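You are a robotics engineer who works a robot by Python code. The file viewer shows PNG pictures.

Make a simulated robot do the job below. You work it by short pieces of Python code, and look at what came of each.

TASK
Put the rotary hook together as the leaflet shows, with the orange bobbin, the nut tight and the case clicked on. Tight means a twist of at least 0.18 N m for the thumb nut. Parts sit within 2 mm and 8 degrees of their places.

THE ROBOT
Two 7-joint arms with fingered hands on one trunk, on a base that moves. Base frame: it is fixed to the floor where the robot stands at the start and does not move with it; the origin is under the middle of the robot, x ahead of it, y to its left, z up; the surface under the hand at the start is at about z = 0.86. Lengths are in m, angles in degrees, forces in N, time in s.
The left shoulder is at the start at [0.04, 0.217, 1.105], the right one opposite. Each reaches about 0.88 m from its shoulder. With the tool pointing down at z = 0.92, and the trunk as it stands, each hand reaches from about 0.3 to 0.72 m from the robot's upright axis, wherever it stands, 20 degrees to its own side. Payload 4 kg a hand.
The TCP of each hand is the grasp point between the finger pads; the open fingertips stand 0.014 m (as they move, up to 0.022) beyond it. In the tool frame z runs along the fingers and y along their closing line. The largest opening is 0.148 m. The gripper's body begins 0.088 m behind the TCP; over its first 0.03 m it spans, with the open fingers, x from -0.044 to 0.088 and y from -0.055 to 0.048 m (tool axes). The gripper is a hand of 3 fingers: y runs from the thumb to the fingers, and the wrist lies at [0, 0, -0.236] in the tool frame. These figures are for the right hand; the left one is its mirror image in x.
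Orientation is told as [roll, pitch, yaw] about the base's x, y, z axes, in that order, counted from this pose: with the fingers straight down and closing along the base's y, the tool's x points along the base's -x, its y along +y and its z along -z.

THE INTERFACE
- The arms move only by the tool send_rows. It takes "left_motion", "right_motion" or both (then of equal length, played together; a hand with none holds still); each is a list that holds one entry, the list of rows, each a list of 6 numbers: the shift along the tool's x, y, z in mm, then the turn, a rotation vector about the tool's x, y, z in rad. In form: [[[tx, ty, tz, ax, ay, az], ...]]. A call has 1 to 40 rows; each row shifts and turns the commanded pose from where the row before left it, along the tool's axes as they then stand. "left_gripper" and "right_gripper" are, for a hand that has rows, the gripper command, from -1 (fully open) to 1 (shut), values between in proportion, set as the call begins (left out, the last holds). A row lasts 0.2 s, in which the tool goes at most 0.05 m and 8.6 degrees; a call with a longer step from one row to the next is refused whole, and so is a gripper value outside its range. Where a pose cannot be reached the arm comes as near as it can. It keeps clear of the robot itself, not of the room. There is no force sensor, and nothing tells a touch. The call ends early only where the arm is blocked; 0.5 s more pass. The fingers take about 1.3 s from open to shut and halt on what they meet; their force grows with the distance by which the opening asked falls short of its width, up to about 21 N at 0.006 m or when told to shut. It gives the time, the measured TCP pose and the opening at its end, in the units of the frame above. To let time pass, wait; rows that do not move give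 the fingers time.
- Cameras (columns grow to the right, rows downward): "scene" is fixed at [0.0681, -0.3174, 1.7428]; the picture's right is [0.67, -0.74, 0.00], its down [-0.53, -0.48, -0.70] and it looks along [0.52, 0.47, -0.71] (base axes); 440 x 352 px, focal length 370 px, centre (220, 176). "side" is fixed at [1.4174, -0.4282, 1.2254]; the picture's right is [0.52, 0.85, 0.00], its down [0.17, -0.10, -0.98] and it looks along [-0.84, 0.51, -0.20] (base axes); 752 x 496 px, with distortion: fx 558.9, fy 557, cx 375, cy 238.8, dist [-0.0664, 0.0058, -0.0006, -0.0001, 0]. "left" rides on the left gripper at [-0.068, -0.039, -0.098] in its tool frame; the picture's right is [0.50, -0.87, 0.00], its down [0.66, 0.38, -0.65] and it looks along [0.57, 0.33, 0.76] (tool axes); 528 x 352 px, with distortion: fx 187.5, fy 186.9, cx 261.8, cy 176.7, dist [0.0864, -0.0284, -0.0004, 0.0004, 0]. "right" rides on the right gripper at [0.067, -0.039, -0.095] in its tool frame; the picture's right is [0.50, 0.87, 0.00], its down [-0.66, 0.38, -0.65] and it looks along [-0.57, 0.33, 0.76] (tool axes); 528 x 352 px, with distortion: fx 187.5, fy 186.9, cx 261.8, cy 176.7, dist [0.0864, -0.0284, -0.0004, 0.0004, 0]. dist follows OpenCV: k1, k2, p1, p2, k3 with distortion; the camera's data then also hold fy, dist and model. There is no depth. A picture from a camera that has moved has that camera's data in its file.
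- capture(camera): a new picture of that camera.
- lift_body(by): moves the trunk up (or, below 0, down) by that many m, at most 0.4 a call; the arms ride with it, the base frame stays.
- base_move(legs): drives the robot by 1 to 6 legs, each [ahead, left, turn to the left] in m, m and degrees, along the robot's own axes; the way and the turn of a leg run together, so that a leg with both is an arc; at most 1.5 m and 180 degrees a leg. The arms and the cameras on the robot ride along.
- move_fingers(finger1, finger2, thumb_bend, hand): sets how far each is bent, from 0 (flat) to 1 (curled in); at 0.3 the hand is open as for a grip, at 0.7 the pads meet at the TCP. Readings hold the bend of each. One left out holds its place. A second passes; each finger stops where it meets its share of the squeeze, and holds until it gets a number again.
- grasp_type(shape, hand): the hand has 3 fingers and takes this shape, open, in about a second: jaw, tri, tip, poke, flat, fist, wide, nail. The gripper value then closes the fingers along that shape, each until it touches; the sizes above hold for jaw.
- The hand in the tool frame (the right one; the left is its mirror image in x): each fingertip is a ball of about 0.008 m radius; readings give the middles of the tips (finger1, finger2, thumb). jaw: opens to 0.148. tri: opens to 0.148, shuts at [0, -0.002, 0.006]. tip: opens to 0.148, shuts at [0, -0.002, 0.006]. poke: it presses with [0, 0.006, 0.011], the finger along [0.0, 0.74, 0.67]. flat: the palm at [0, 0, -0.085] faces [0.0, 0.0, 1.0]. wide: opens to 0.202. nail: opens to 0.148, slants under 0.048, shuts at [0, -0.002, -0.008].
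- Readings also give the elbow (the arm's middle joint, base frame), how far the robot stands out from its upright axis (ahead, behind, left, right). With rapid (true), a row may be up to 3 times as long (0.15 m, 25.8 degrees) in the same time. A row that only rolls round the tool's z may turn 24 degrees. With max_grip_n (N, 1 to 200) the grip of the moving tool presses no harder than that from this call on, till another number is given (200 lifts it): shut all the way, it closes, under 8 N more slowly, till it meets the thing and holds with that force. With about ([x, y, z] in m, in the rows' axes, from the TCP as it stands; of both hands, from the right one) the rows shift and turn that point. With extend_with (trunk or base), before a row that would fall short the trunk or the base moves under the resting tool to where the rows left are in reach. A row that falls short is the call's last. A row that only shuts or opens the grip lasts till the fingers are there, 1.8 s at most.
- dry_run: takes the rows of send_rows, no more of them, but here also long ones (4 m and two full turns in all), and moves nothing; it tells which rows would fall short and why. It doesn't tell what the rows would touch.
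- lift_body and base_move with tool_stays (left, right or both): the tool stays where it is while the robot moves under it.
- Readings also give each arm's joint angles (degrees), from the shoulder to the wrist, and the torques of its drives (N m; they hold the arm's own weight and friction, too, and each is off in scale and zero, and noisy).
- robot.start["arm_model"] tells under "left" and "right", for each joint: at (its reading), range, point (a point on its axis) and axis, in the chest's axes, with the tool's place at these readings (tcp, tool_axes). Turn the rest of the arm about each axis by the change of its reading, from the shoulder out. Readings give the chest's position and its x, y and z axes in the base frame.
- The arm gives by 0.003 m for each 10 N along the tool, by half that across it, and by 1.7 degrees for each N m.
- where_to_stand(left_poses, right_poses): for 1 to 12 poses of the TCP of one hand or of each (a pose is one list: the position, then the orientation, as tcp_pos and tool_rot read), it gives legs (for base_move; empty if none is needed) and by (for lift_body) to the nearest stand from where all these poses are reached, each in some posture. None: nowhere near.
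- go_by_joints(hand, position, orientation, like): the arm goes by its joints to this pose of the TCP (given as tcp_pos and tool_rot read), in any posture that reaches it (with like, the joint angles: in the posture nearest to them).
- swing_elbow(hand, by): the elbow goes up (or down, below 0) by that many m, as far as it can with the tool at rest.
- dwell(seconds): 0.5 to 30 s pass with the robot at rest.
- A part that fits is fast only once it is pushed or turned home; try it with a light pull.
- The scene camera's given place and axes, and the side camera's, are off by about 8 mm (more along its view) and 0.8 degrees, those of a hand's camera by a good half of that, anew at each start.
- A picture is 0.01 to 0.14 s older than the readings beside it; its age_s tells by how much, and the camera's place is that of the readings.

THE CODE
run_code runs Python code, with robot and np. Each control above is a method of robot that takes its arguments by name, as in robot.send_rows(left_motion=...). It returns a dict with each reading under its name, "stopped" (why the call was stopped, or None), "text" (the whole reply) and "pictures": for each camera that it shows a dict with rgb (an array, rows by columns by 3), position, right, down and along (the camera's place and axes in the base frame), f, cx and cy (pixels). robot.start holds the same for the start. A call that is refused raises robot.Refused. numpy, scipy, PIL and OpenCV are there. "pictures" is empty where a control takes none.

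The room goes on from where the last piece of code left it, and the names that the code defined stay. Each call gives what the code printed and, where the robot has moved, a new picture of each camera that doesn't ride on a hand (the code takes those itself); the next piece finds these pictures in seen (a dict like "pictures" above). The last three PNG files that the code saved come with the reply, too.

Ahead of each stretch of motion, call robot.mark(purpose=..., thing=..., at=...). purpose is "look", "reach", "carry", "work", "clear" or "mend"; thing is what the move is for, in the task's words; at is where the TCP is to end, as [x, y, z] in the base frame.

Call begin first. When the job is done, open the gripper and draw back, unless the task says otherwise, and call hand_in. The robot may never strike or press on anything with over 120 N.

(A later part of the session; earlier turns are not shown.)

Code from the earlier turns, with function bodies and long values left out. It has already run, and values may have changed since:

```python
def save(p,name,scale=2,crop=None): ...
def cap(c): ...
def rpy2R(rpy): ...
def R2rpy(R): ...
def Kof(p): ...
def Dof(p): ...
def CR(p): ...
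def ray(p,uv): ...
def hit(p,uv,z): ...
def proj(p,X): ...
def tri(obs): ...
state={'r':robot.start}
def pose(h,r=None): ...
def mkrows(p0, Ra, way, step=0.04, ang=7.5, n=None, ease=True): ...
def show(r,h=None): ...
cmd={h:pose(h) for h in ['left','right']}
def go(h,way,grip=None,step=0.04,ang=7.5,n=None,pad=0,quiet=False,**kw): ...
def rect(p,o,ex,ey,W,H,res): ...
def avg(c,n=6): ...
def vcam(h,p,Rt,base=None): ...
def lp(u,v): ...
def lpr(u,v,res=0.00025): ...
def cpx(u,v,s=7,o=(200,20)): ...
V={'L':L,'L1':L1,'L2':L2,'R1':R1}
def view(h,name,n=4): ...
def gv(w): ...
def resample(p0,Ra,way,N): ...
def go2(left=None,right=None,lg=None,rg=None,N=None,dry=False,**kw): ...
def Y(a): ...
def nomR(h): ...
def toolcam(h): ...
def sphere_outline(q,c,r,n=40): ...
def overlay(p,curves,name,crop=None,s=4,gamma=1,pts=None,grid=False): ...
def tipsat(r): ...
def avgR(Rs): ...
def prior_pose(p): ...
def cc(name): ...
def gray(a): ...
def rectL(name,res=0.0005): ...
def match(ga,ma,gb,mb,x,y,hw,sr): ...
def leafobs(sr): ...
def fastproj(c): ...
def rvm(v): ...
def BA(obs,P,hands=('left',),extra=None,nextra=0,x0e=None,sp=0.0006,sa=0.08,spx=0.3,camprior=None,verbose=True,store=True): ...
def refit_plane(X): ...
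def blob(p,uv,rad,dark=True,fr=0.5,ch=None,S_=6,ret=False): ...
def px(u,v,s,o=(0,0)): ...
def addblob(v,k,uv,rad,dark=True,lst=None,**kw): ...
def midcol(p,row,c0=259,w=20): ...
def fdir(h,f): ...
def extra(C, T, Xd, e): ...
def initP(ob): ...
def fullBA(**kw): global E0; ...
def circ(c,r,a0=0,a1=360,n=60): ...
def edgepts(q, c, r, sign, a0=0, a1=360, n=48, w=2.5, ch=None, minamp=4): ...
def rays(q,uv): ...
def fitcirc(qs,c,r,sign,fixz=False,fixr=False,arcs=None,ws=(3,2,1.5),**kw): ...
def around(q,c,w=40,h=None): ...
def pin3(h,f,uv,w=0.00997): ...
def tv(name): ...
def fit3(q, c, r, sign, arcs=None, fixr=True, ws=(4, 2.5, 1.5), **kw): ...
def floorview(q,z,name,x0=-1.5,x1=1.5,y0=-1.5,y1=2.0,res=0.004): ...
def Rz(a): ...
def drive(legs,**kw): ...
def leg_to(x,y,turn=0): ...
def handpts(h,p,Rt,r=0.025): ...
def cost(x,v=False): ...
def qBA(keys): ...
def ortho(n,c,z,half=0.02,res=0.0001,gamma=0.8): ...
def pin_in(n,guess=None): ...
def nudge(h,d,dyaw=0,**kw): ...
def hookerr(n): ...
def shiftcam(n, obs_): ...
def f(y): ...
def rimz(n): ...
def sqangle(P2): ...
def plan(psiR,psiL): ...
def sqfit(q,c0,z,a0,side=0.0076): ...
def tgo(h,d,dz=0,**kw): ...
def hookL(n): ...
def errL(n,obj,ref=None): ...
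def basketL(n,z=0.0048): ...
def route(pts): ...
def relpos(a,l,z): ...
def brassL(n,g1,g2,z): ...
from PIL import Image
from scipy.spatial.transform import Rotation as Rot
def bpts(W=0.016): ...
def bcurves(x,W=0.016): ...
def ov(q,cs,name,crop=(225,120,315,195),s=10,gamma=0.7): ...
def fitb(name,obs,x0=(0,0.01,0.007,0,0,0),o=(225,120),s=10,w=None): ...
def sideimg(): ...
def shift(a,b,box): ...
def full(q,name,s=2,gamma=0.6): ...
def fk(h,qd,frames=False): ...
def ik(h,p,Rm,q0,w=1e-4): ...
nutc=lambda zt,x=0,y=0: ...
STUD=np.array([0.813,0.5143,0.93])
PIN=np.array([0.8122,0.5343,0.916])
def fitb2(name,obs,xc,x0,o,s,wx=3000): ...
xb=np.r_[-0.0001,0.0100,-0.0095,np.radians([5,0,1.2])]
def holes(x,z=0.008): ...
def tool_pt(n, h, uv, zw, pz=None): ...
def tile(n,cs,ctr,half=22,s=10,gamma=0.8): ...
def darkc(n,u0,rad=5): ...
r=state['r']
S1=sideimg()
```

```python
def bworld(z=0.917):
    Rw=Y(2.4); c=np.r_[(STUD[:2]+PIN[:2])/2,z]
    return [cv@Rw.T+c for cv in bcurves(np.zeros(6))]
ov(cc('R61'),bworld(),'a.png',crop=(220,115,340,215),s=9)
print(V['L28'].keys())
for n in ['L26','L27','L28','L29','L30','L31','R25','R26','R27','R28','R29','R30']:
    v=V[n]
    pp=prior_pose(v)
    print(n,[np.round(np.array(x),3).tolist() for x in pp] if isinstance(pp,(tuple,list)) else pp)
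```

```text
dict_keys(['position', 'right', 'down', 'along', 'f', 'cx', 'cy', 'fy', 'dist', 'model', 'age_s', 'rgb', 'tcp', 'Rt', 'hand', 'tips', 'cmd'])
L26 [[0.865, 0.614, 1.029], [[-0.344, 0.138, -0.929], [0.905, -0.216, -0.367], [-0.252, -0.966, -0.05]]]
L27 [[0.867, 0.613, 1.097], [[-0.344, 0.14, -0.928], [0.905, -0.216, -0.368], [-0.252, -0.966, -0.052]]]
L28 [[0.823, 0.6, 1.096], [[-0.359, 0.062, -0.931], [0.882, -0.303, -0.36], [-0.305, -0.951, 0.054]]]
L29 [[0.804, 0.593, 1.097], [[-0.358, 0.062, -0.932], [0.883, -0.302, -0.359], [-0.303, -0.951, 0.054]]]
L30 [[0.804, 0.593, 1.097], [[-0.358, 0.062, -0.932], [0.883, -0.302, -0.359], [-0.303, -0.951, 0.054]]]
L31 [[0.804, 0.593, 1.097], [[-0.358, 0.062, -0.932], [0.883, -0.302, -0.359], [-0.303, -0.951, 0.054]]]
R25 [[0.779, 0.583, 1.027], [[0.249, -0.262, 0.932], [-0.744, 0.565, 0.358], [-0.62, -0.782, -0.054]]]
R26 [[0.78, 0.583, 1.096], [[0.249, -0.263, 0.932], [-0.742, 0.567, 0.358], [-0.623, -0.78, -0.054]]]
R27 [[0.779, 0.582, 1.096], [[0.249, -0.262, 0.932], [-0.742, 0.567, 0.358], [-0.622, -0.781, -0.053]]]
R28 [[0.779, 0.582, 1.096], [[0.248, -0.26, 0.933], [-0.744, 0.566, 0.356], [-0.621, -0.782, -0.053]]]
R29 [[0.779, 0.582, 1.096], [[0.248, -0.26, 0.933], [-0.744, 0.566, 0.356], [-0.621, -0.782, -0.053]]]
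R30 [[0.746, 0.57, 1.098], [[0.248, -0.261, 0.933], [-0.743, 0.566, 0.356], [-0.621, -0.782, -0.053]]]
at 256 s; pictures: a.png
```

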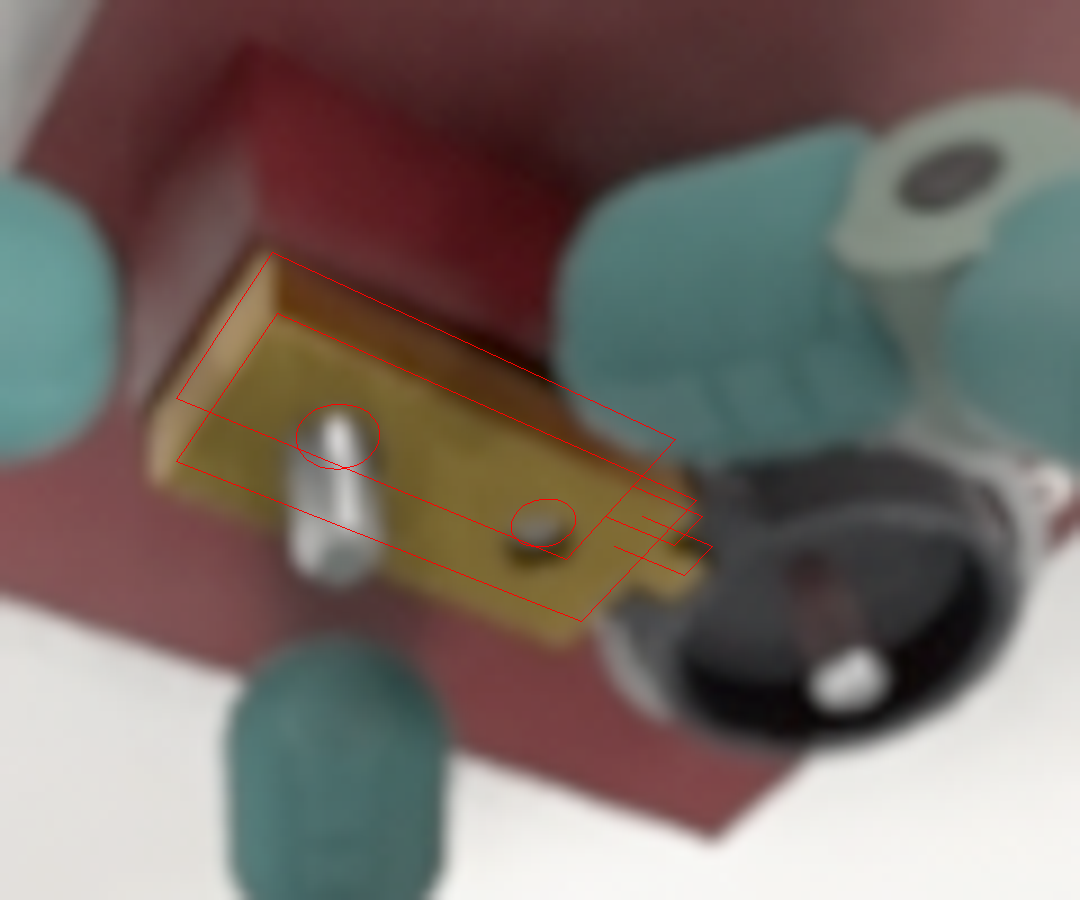

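```python
u=np.array([np.cos(np.radians(21)),np.sin(np.radians(21)),0]); nn=np.array([-u[1],u[0],0]); up=np.array([0,0,1.])
def frame(z,thumb):
    y=-thumb; return np.c_[np.cross(y,z),y,z]
sd,cd=lambda a:np.sin(np.radians(a)),lambda a:np.cos(np.radians(a))
RL=frame(-u,cd(18)*up+sd(18)*nn); RR=frame(u,cd(42)*up-sd(42)*nn)
P=np.array([0.785,0.586,1.095])
from scipy.spatial.transform import Slerp
def sl(Ra,Rb,t): return Slerp([0,1],Rot.from_matrix([Ra,Rb]))(t).as_matrix()
R0=cmd['right'][1]; p0=cmd['right'][0]; L0=cmd['left'][1]
print(np.degrees(Rot.from_matrix(RR@R0.T).magnitude()),np.degrees(Rot.from_matrix(RL@L0.T).magnitude()))
Wr1=[(p0+[0,0,0.045],R0)]
Wr=[(np.array([0.78,0.52,1.02]),sl(R0,RR,0.2)),(np.array([0.73,0.54,1.08]),sl(R0,RR,0.6)),(P-0.075*u,RR)]
Wl=[(np.array([0.99,0.62,1.13]),sl(L0,RL,0.3)),(np.array([0.89,0.61,1.105]),sl(L0,RL,0.7)),(P,RL)]
robot.mark(purpose='clear',thing='brass finger',at=[float(x) for x in Wr1[0][0]])
go('right',Wr1,step=0.015)
view('right','R62'); ov(cc('R62'),bworld(),'a.png',crop=(225,95,345,195),s=9)
go2(left=Wl,right=Wr,N=22,dry=True)
go2(left=Wl+[(P,RL)],right=Wr+[(P+0.0125*u,RR)],N=30,dry=True)
```

```text
108.11881139284453 127.76871574282208
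right [0.8139, 0.5166, 0.9584] [5.0, 0.3, 3.7] w 0.0385 j [92.5, 8.7, -88.6, 66.4, -122.1, 115.3, 36.9] el [0.5474, 0.5838, 1.1806]
t 257.2 stopped None base [0.6293, 1.0538, -69.4] chest [0.6316, 1.0454, 1.1653]
R62 cam in tool [ 0.0696 -0.0252 -0.0978] tcp-cmd [ 0.0002  0.0002 -0.0003]
22 every row is in reach
left fingertips at the last pose, as now bent (base frame): [[0.798, 0.572, 1.091], [0.788, 0.601, 1.081], [0.789, 0.595, 1.113]]
right fingertips at the last pose, as now bent (base frame): [[0.711, 0.548, 1.068], [0.698, 0.582, 1.101], [0.714, 0.538, 1.115]]
30 every row is in reach
left fingertips at the last pose, as now bent (base frame): [[0.798, 0.572, 1.091], [0.788, 0.6, 1.081], [0.789, 0.594, 1.113]]
right fingertips at the last pose, as now bent (base frame): [[0.792, 0.579, 1.068], [0.779, 0.613, 1.101], [0.796, 0.57, 1.115]]
at 257 s; pictures: scene, side, a.png
```

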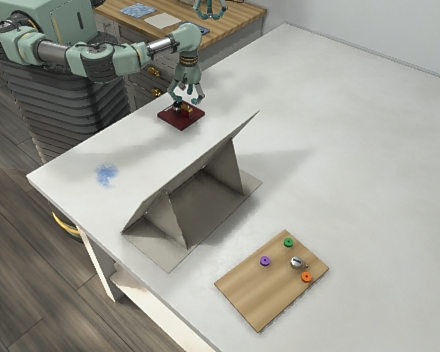

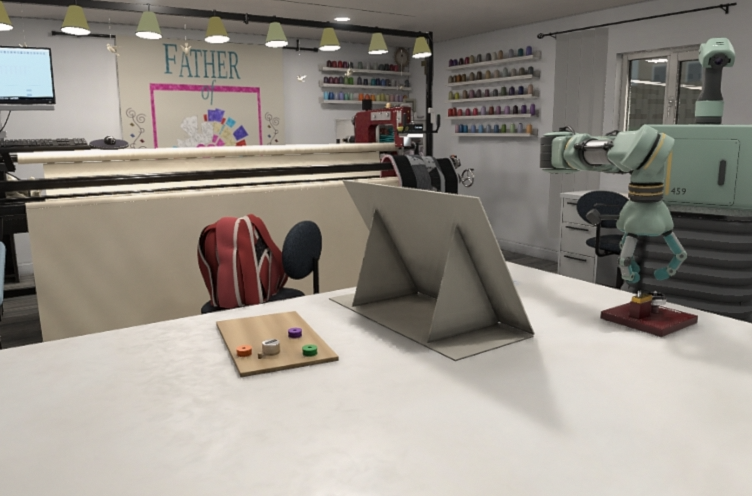

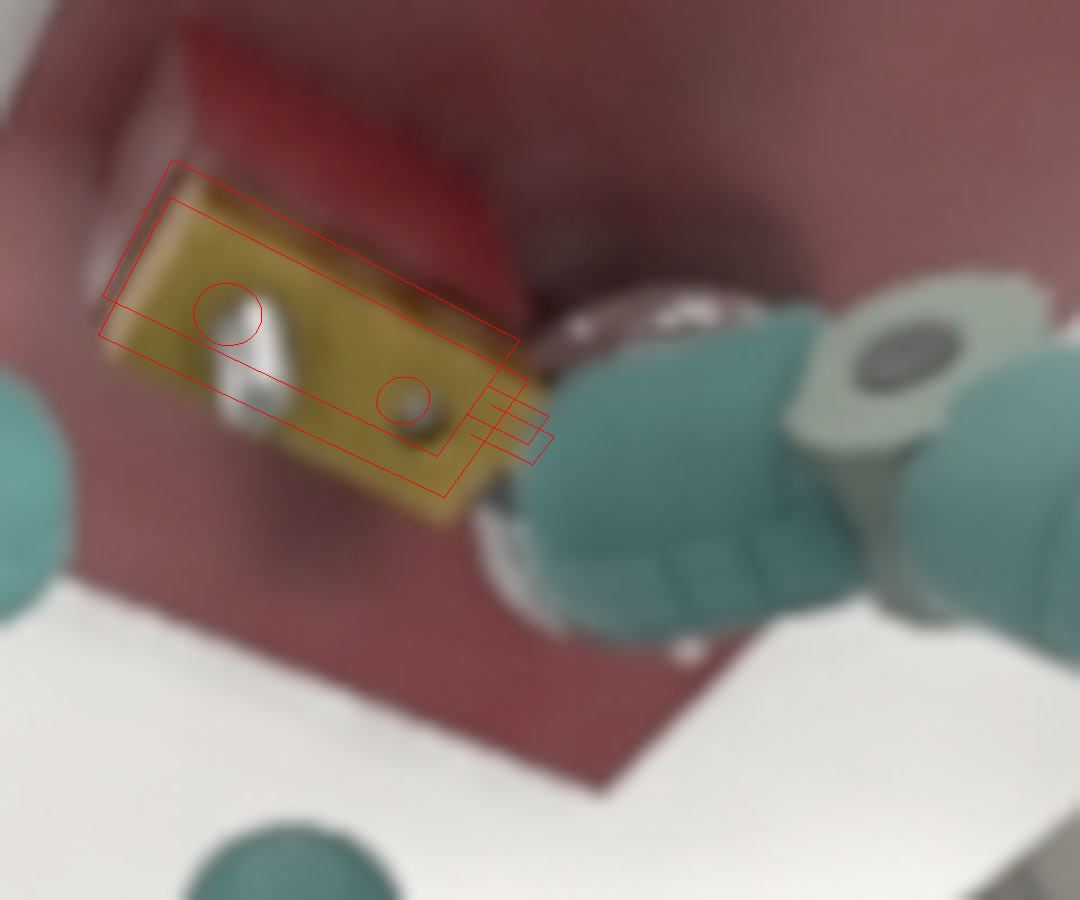

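```python
robot.mark(purpose='mend',thing='thumb nut',at=[float(x) for x in P])
go2(left=Wl,right=Wr,N=22)
r=state['r']; print(r['left_fingertips'],r['right_fingertips'])
view('left','L84'); view('right','R63')
ov(tv('L84'),nutc(-0.0009),'b.png',crop=(210,125,310,215),s=9)
full(V['R63'],'a.png',2,0.8)
```

```text
left [0.7832, 0.5856, 1.0943] [-90.1, -17.6, -69.1] w 0.0221 j [48.2, 29.1, -37.0, 103.7, -79.3, 59.8, -81.6] el [1.094, 0.9037, 0.9651]
right [0.7149, 0.5581, 1.0935] [-89.8, -42.1, 110.6] w 0.0385 j [43.9, 40.3, -27.9, 100.2, -70.3, 73.1, -35.1] el [0.3079, 0.6498, 0.9767]
t 262.8 stopped None base [0.6292, 1.0538, -69.4] chest [0.6295, 1.0454, 1.1642]
[[-0.0164, 0.0087, -0.0094], [0.0157, 0.008, -0.008], [0.0004, -0.0205, -0.0097]] [[0.0242, 0.0142, -0.008], [-0.0248, 0.0144, -0.0076], [-0.0003, -0.0282, -0.0077]]
L84 cam in tool [-0.0653 -0.0366 -0.1029] tcp-cmd [-0.0018 -0.0004 -0.0007]
R63 cam in tool [ 0.069  -0.0267 -0.0972] tcp-cmd [-0.0001 -0.001  -0.0015]
at 263 s; pictures: scene, side, b.png, a.png
```

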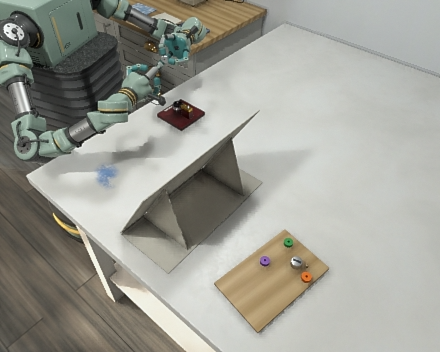

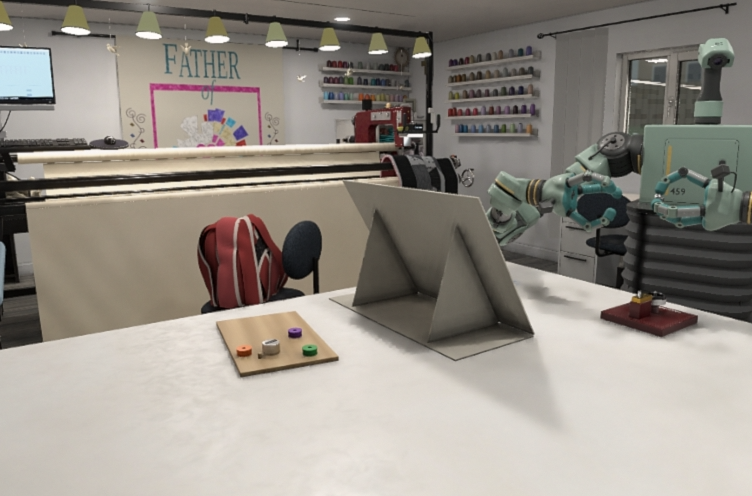

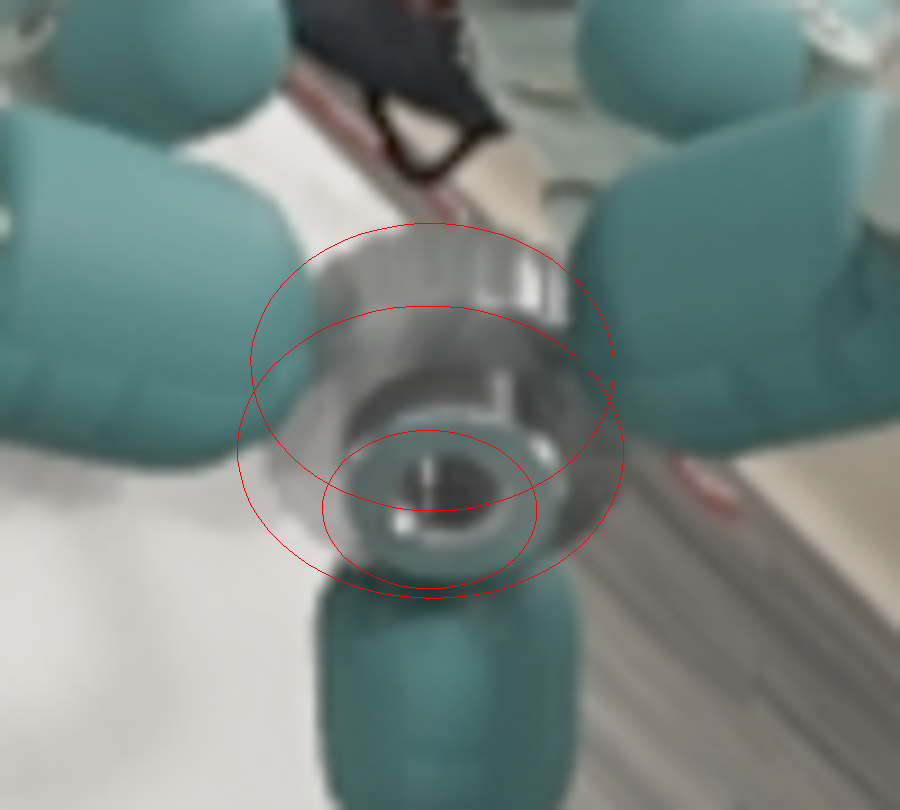

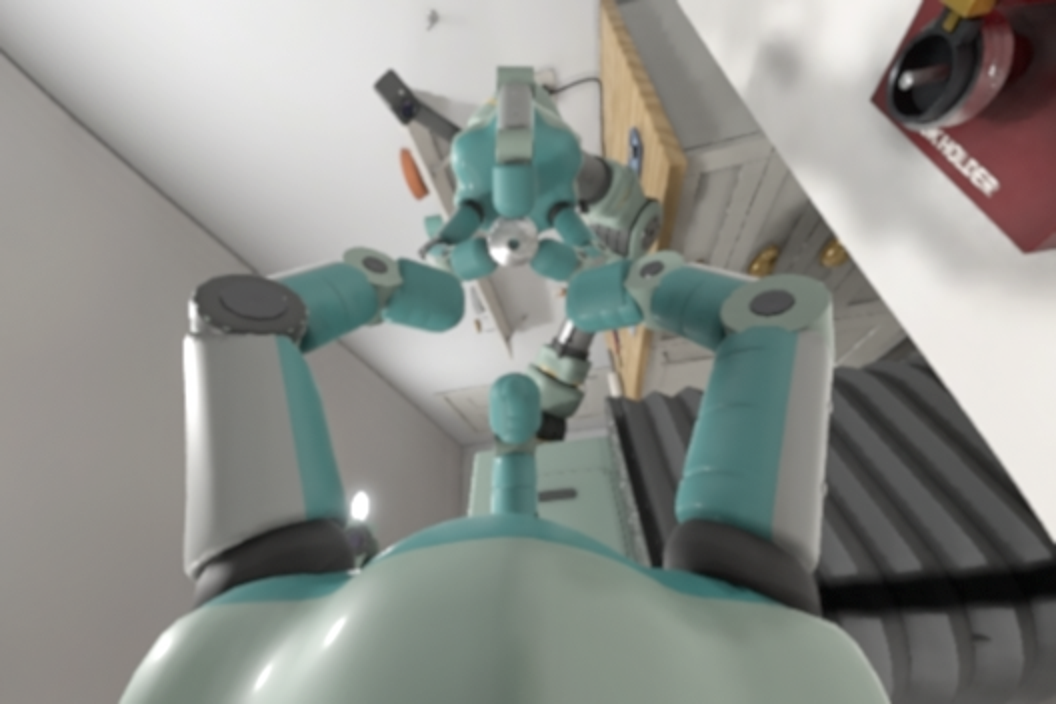

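```python
for n in ['R61','R62','R63','L84']:
    v=V[n]; Rt=np.array(v['Rt']); 
    print(n,np.round(Rt.T@(np.array(v['position'])-np.array(v['tcp'])),4),np.round(Rt.T@np.array(v['along']),3),np.round(Rt.T@np.array(v['right']),3),v['age_s'])
for i in range(3):
    c=robot.capture(camera='right'); pc=c['pictures']['right']
    print(np.round(pc['position'],4),c.get('right_tcp_pos'),c.get('right_tool_rot'))
ov(tv('R63'),[circ(np.array([0,0,0.0745]),0.013),circ(np.array([0,0,0.0745]),0.003)],'a.png',crop=(215,85,300,155),s=12,gamma=0.9)
```

```text
R61 [ 0.0671 -0.0399 -0.0966] [-0.565  0.329  0.757] [ 0.501  0.865 -0.001] 0.03
R62 [ 0.0696 -0.0252 -0.0978] [-0.586  0.224  0.779] [0.443 0.894 0.076] 0.03
R63 [ 0.069  -0.0267 -0.0972] [-0.587  0.221  0.779] [0.441 0.894 0.079] 0.045
L84 [-0.0653 -0.0366 -0.1029] [0.543 0.296 0.786] [ 0.557 -0.828 -0.073] 0.031
[0.6533 0.4537 1.0785] None None
[0.6533 0.4537 1.0785] None None
[0.6533 0.4537 1.0785] None None
at 263 s; pictures: a.png
```

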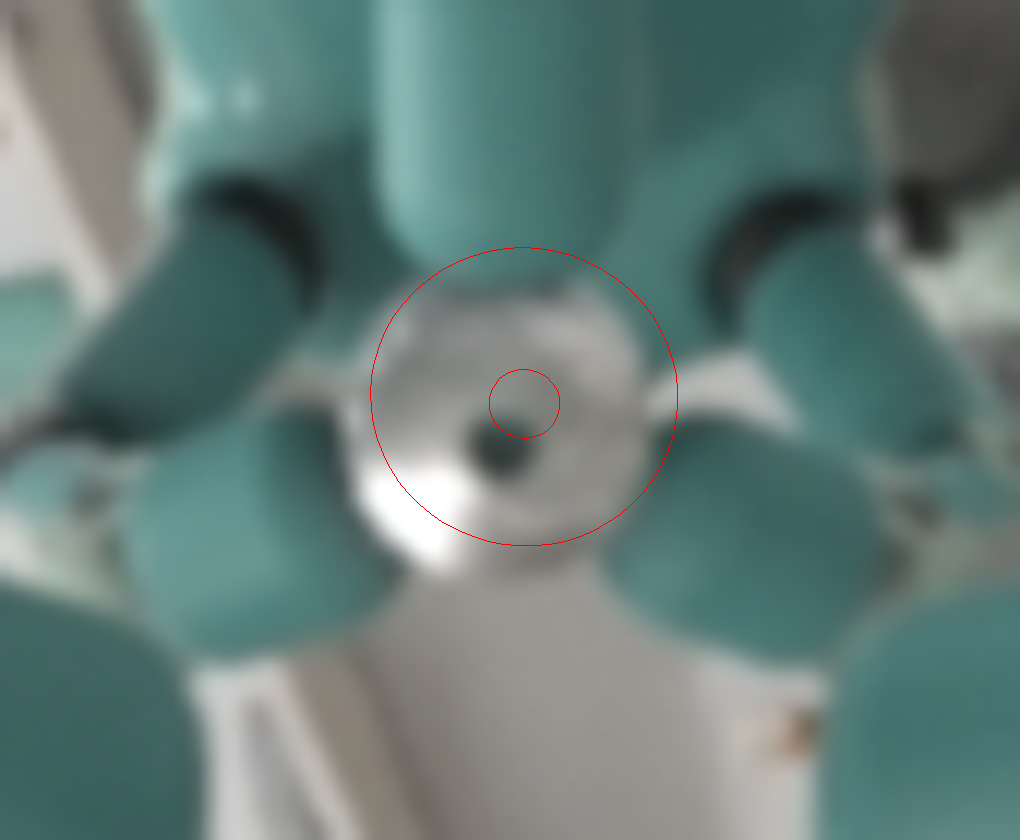

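```python
Rbad=R0.copy(); R0=np.diag([-1.,1,-1])
for n in ['R62','R63','L84']:
    V[n]['Rt']=np.array(V[n]['Rt'])@Rbad.T@R0
    v=V[n]; Rt=v['Rt']; print(n,np.round(Rt.T@(np.array(v['position'])-np.array(v['tcp'])),4))
import types
def gl(f,seen=None):
    s=set(); 
    def rec(c):
        s.update(c.co_names)
        for k in c.co_consts:
            if isinstance(k,types.CodeType): rec(k)
    rec(f.__code__); return s
G=globals()
for f in ['go','go2','nudge','tgo','view','Y','Rz','rpy2R','R2rpy','pose','mkrows','resample','drive','route','relpos','cc','tv','prior_pose','proj','hit','ray','px','gv','circ','avg','show','save']:
    print(f,[n for n in gl(G[f]) if n in G and not callable(G[n]) and not isinstance(G[n],types.ModuleType)])
q=tv('R63')
for zz in (0.072,0.074,0.076): print(zz,hit(q,px(500,448,12,(215,85)),zz)*1000)
pl,Rl=pose('left'); pr_,Rr_=pose('right')
nl=np.array([0.0003,-0.0014,-0.0005])
print('from readings',Rr_.T@(pl+Rl@nl-pr_)*1000, np.degrees(Rot.from_matrix(Rr_.T@RR).as_rotvec()),np.degrees(Rot.from_matrix(Rl.T@RL).as_rotvec()))
```

```text
R62 [ 0.0672 -0.0381 -0.0952]
R63 [ 0.0665 -0.0395 -0.0945]
L84 [-0.0681 -0.041  -0.0993]
go ['robot', 'state', 'cmd']
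go2 ['robot', 'state', 'cmd']
nudge ['cmd']
tgo ['cmd']
view ['V', 'state', 'cmd', 'T']
Y []
Rz []
rpy2R ['R0']
R2rpy ['R0']
pose ['state']
mkrows ['T']
resample ['T']
drive ['robot', 'state', 'cmd']
route ['state']
relpos ['state']
cc ['V']
tv ['V']
prior_pose ['NOM', 'T']
proj []
hit []
ray []
px []
gv []
circ []
avg []
show []
save ['crop']
0.072 [-3.4236 -0.3759 72.    ]
0.074 [-4.2482  0.0542 74.    ]
0.076 [-5.0728  0.4843 76.    ]
from readings [-3.1671 -0.1504 74.1072] [-0.0679 -0.2968 -0.1005] [-0.1306 -0.0949  0.4001]
at 263 s; pictures: none, as the robot has not moved
```

```python
tgo('right',[-0.0037,0,0.0735-0.012],step=0.02,grip=gv(0.037))
r=state['r']; print(r['left_fingertips'],r['right_fingertips'])
view('right','R64'); view('left','L85')
ov(tv('R64'),[circ(np.array([0,0,0.012]),0.013),circ(np.array([0,0,0.012]),0.003)],'a.png',crop=(205,105,310,205),s=9,gamma=0.9)
ov(tv('L85'),nutc(-0.0009),'b.png',crop=(210,115,310,215),s=9)
pl,Rl=pose('left'); pr_,Rr_=pose('right')
print('from readings',Rr_.T@(pl+Rl@nl-pr_)*1000)
```

```text
right [0.7716, 0.5841, 1.0966] [-89.8, -42.1, 110.6] w 0.0382 j [46.0, 34.8, -32.4, 103.9, -75.3, 65.1, -26.5] el [0.3437, 0.6408, 0.9691]
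t 264.2 stopped None base [0.6293, 1.0538, -69.4] chest [0.6298, 1.0453, 1.1642]
[[-0.0164, 0.0087, -0.0094], [0.0157, 0.008, -0.008], [0.0004, -0.0205, -0.0097]] [[0.0222, 0.0143, -0.0083], [-0.0236, 0.0144, -0.0078], [0.0003, -0.0276, -0.008]]
R64 cam in tool [ 0.0677 -0.0397 -0.0956] tcp-cmd [ 0.0002  0.0004 -0.0009]
L85 cam in tool [-0.0681 -0.0413 -0.0992] tcp-cmd [-0.0016 -0.0005 -0.0007]
from readings [ 2.2903 -0.6845 12.0394]
at 264 s; pictures: scene, side, a.png, b.png
```

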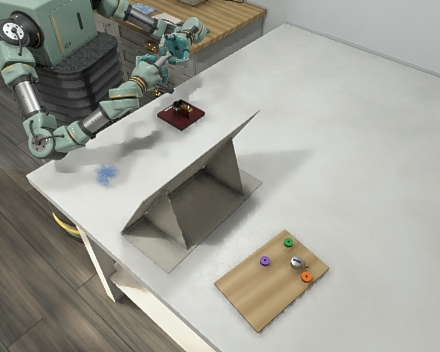

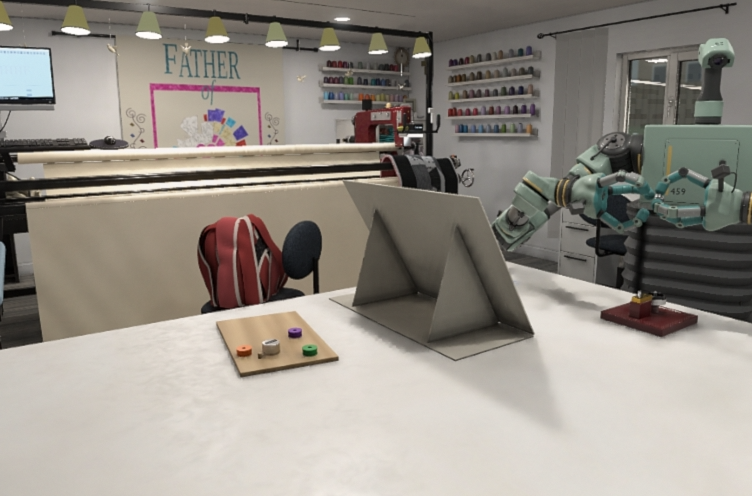

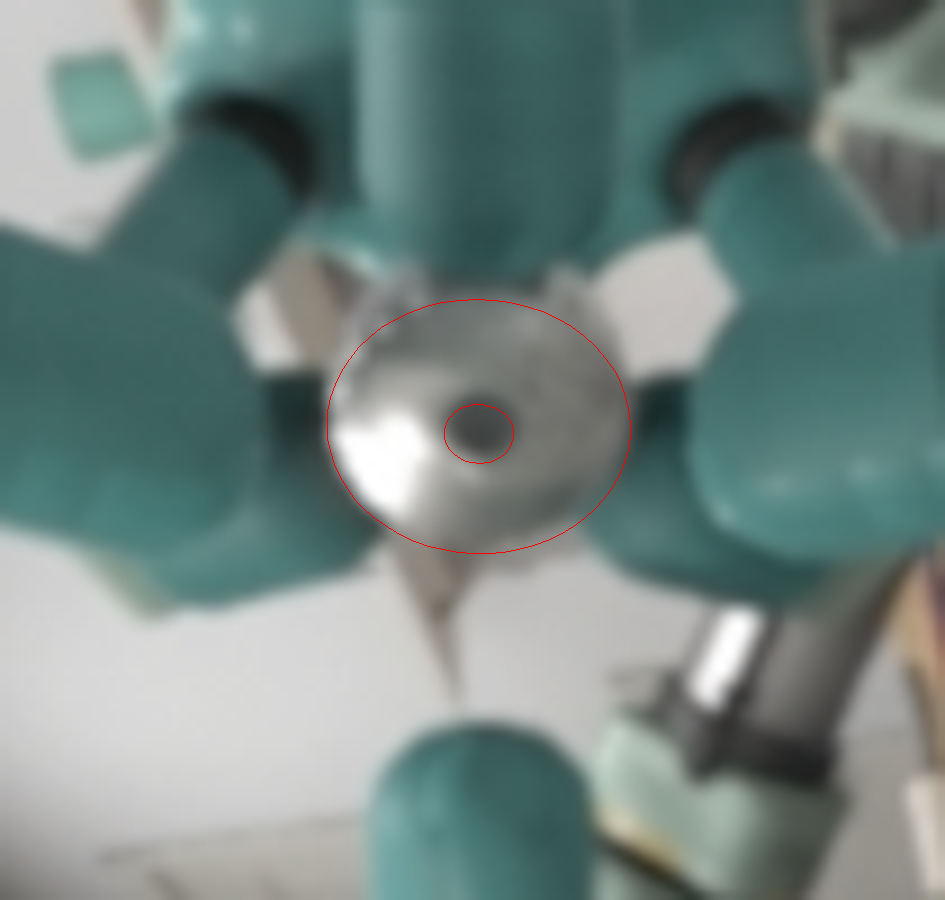

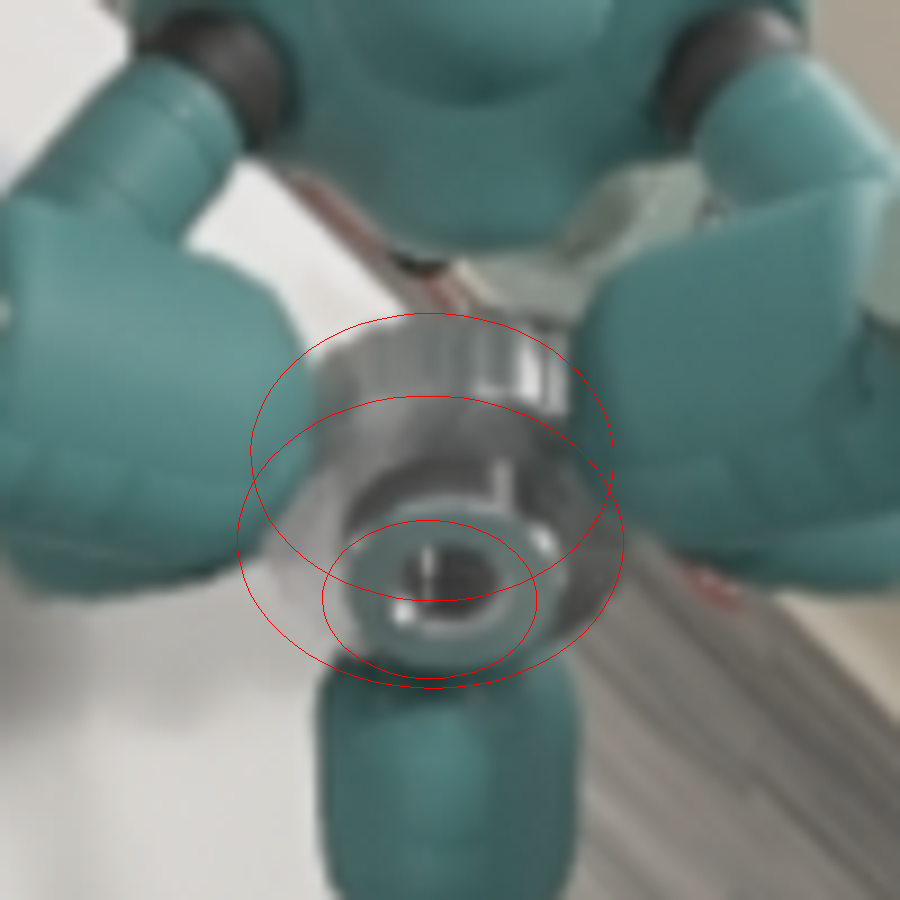

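```python
tgo('right',[0.0003,0,0.024],step=0.006,pad=1)
r=state['r']; print(r['left_fingertips'],r['right_fingertips'])
view('right','R65'); view('left','L86')
nutR=lambda z,x=0,y=0:[circ(np.array([x,y,z]),0.013),circ(np.array([x,y,z]),0.003),circ(np.array([x,y,z+0.0095]),0.013)]
ov(tv('R65'),nutR(-0.012),'a.png',crop=(205,125,310,225),s=9,gamma=0.9)
ov(tv('L86'),nutc(-0.0009),'b.png',crop=(210,115,310,215),s=9)
pl,Rl=pose('left'); pr_,Rr_=pose('right')
print('from readings',Rr_.T@(pl+Rl@nl-pr_)*1000)
```

```text
right [0.7943, 0.5919, 1.0972] [-89.8, -42.1, 110.5] w 0.0382 j [47.1, 32.3, -34.4, 104.3, -77.4, 62.6, -23.8] el [0.361, 0.6403, 0.9682]
t 265.9 stopped None base [0.6293, 1.0538, -69.4] chest [0.6298, 1.0453, 1.1642]
[[-0.0159, 0.0087, -0.0084], [0.0162, 0.0086, -0.0091], [0.0001, -0.0184, -0.0098]] [[0.0222, 0.0143, -0.0083], [-0.0236, 0.0144, -0.0078], [0.0003, -0.0276, -0.008]]
R65 cam in tool [ 0.068  -0.04   -0.0957] tcp-cmd [ 0.0004 -0.0002 -0.0001]
L86 cam in tool [-0.068  -0.041  -0.0994] tcp-cmd [-0.0015 -0.0005 -0.0008]
from readings [  2.2916   0.3389 -11.8576]
at 266 s; pictures: scene, side, a.png, b.png
```

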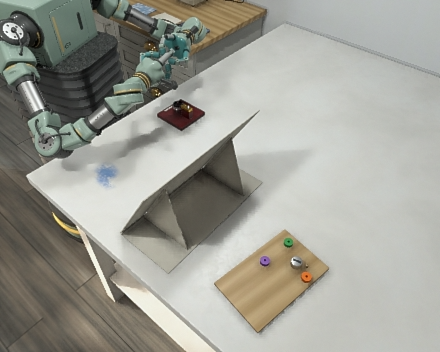

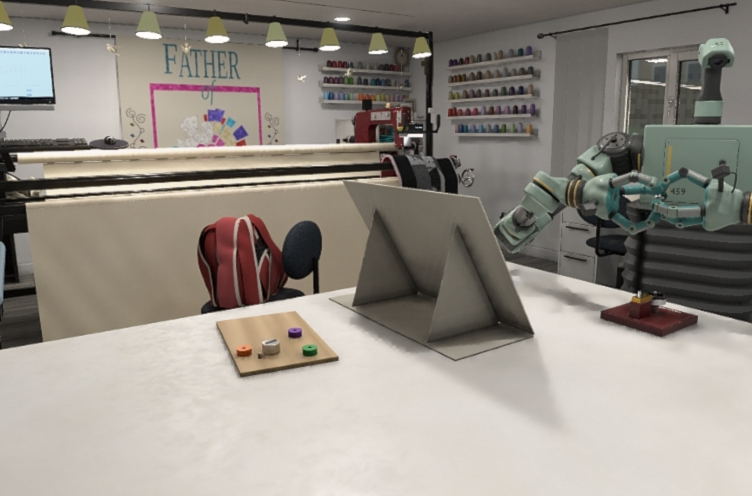

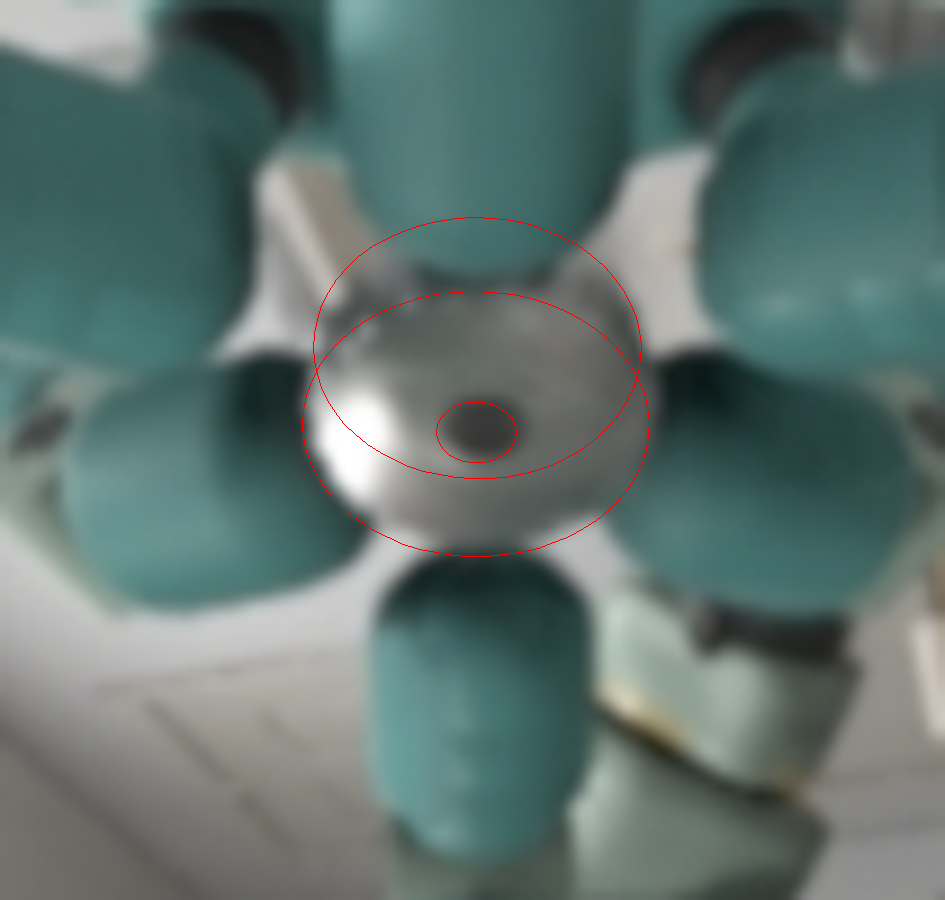

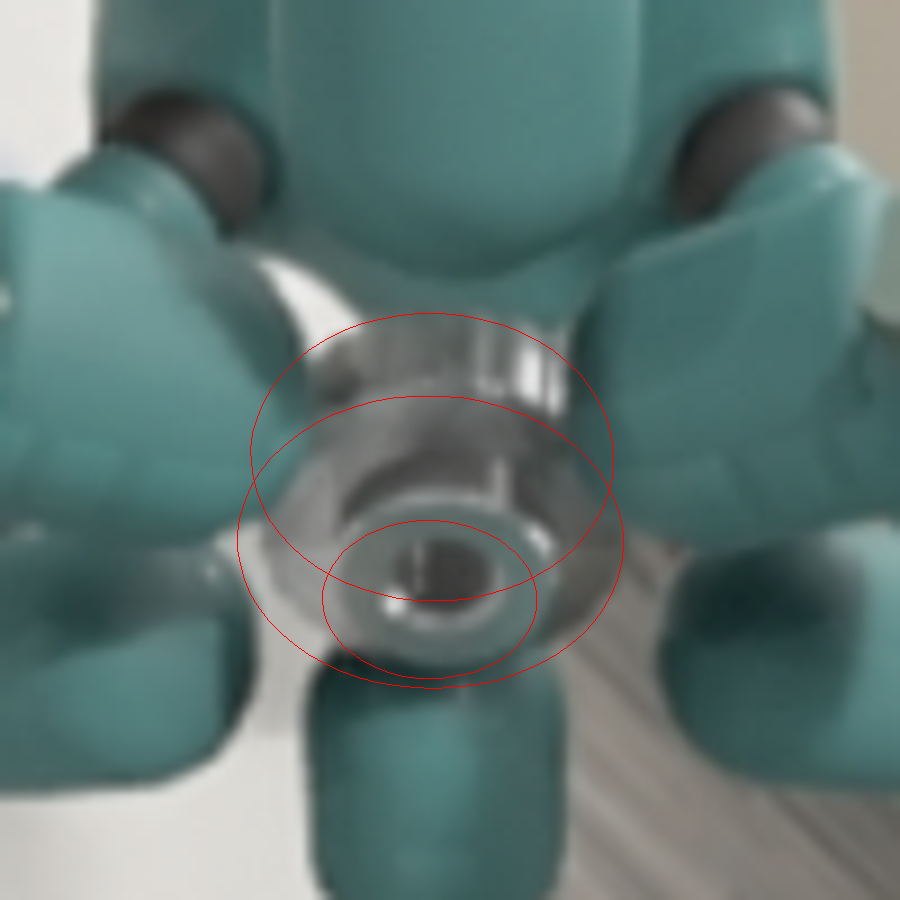

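```python
tgo('right',[0,0,0],grip=1,max_grip_n=5,pad=3)
r=state['r']; print(r['left_fingertips'],r['right_fingertips'],r['right_bend'])
view('right','R66'); view('left','L87')
ov(tv('R66'),nutR(-0.012),'a.png',crop=(205,125,310,225),s=9,gamma=0.9)
ov(tv('L87'),nutc(-0.0009),'b.png',crop=(210,115,310,215),s=9)
```

```text
right [0.7941, 0.5921, 1.0969] [-89.8, -42.1, 110.5] w 0.0234 j [47.0, 32.4, -34.4, 104.3, -77.4, 62.5, -23.8] el [0.361, 0.6403, 0.9682]
t 267.6 stopped None base [0.6293, 1.0538, -69.4] chest [0.6298, 1.0453, 1.1642]
[[-0.0161, 0.0092, -0.0082], [0.0162, 0.0086, -0.0091], [0.0001, -0.0184, -0.0098]] [[0.0172, 0.0106, -0.0081], [-0.0163, 0.0092, -0.0075], [0.0002, -0.0198, -0.0088]] [0.69, 0.7, 0.57]
R66 cam in tool [ 0.0682 -0.0399 -0.0957] tcp-cmd [ 0.0002 -0.     -0.0004]
L87 cam in tool [-0.068  -0.041  -0.0995] tcp-cmd [-0.0016 -0.0006 -0.0005]
at 268 s; pictures: scene, side, a.png, b.png
```

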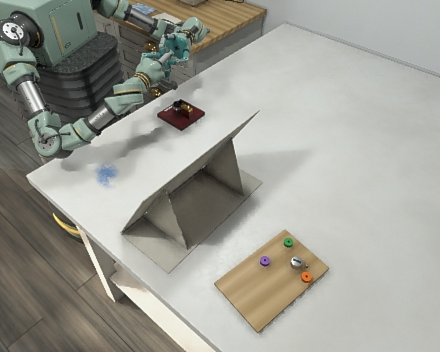

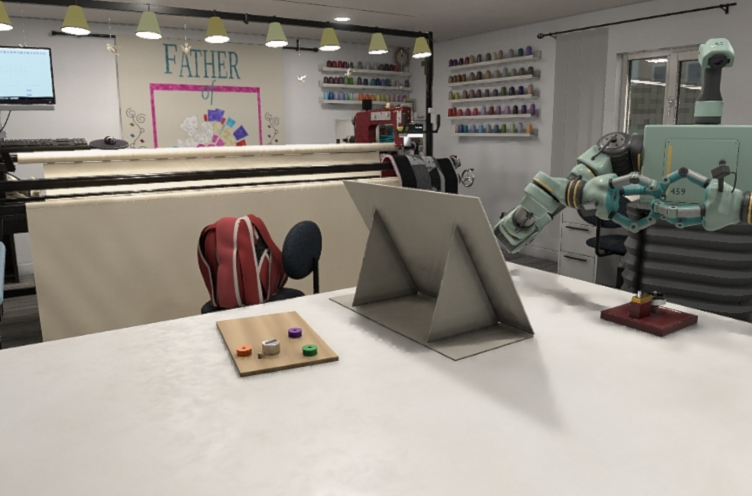

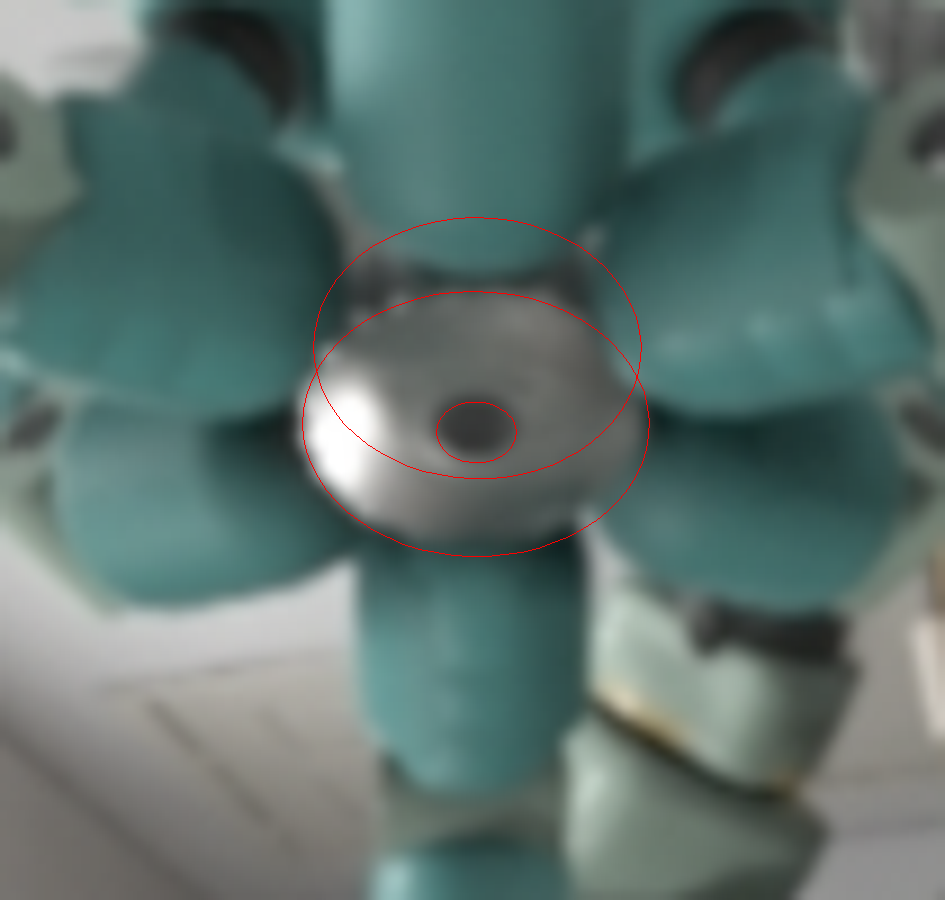

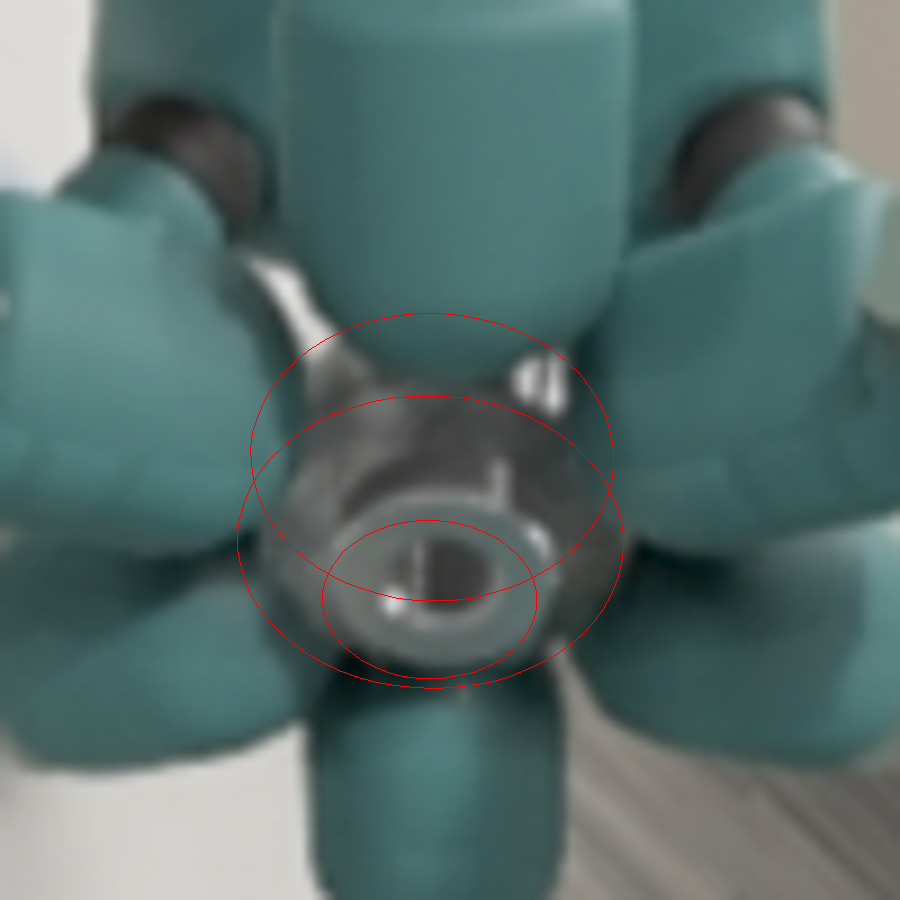

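```python
tgo('left',[0,0,0],grip=gv(0.040))
r=state['r']; print(r['left_fingertips'],r['right_fingertips'])
tgo('right',[0,0,-0.045],step=0.012)
r=state['r']; print(r['right_fingertips'],r['right_bend'])
view('right','R67'); view('left','L88')
ov(tv('R67'),nutR(-0.012),'a.png',crop=(205,125,310,225),s=9,gamma=0.9)
ov(tv('L88'),[],'b.png',crop=(200,80,320,190),s=8)
```

```text
left [0.7835, 0.5856, 1.0943] [-90.1, -17.6, -69.2] w 0.0389 j [48.2, 29.1, -37.0, 103.7, -79.3, 59.8, -81.6] el [1.0889, 0.9027, 0.9643]
t 269.2 stopped None base [0.6293, 1.0538, -69.4] chest [0.6298, 1.0453, 1.1642]
[[-0.024, 0.014, -0.0083], [0.0245, 0.0141, -0.0083], [0.0, -0.0282, -0.0077]] [[0.0173, 0.0088, -0.0078], [-0.016, 0.009, -0.0093], [0.0002, -0.0198, -0.0088]]
right [0.752, 0.5757, 1.0974] [-89.9, -42.1, 110.5] w 0.0239 j [45.4, 36.9, -31.0, 103.1, -73.1, 67.3, -29.2] el [0.332, 0.6417, 0.9746]
t 270.6 stopped None base [0.6292, 1.0538, -69.4] chest [0.6295, 1.0453, 1.1642]
[[0.0166, 0.0091, -0.0091], [-0.016, 0.009, -0.0093], [0.0002, -0.0198, -0.0088]] [0.7, 0.7, 0.56]
R67 cam in tool [ 0.0684 -0.039  -0.0959] tcp-cmd [ 0.0001 -0.0003  0.0001]
L88 cam in tool [-0.0681 -0.041  -0.0994] tcp-cmd [-0.0018 -0.0005 -0.0007]
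at 271 s; pictures: scene, side, a.png, b.png
```

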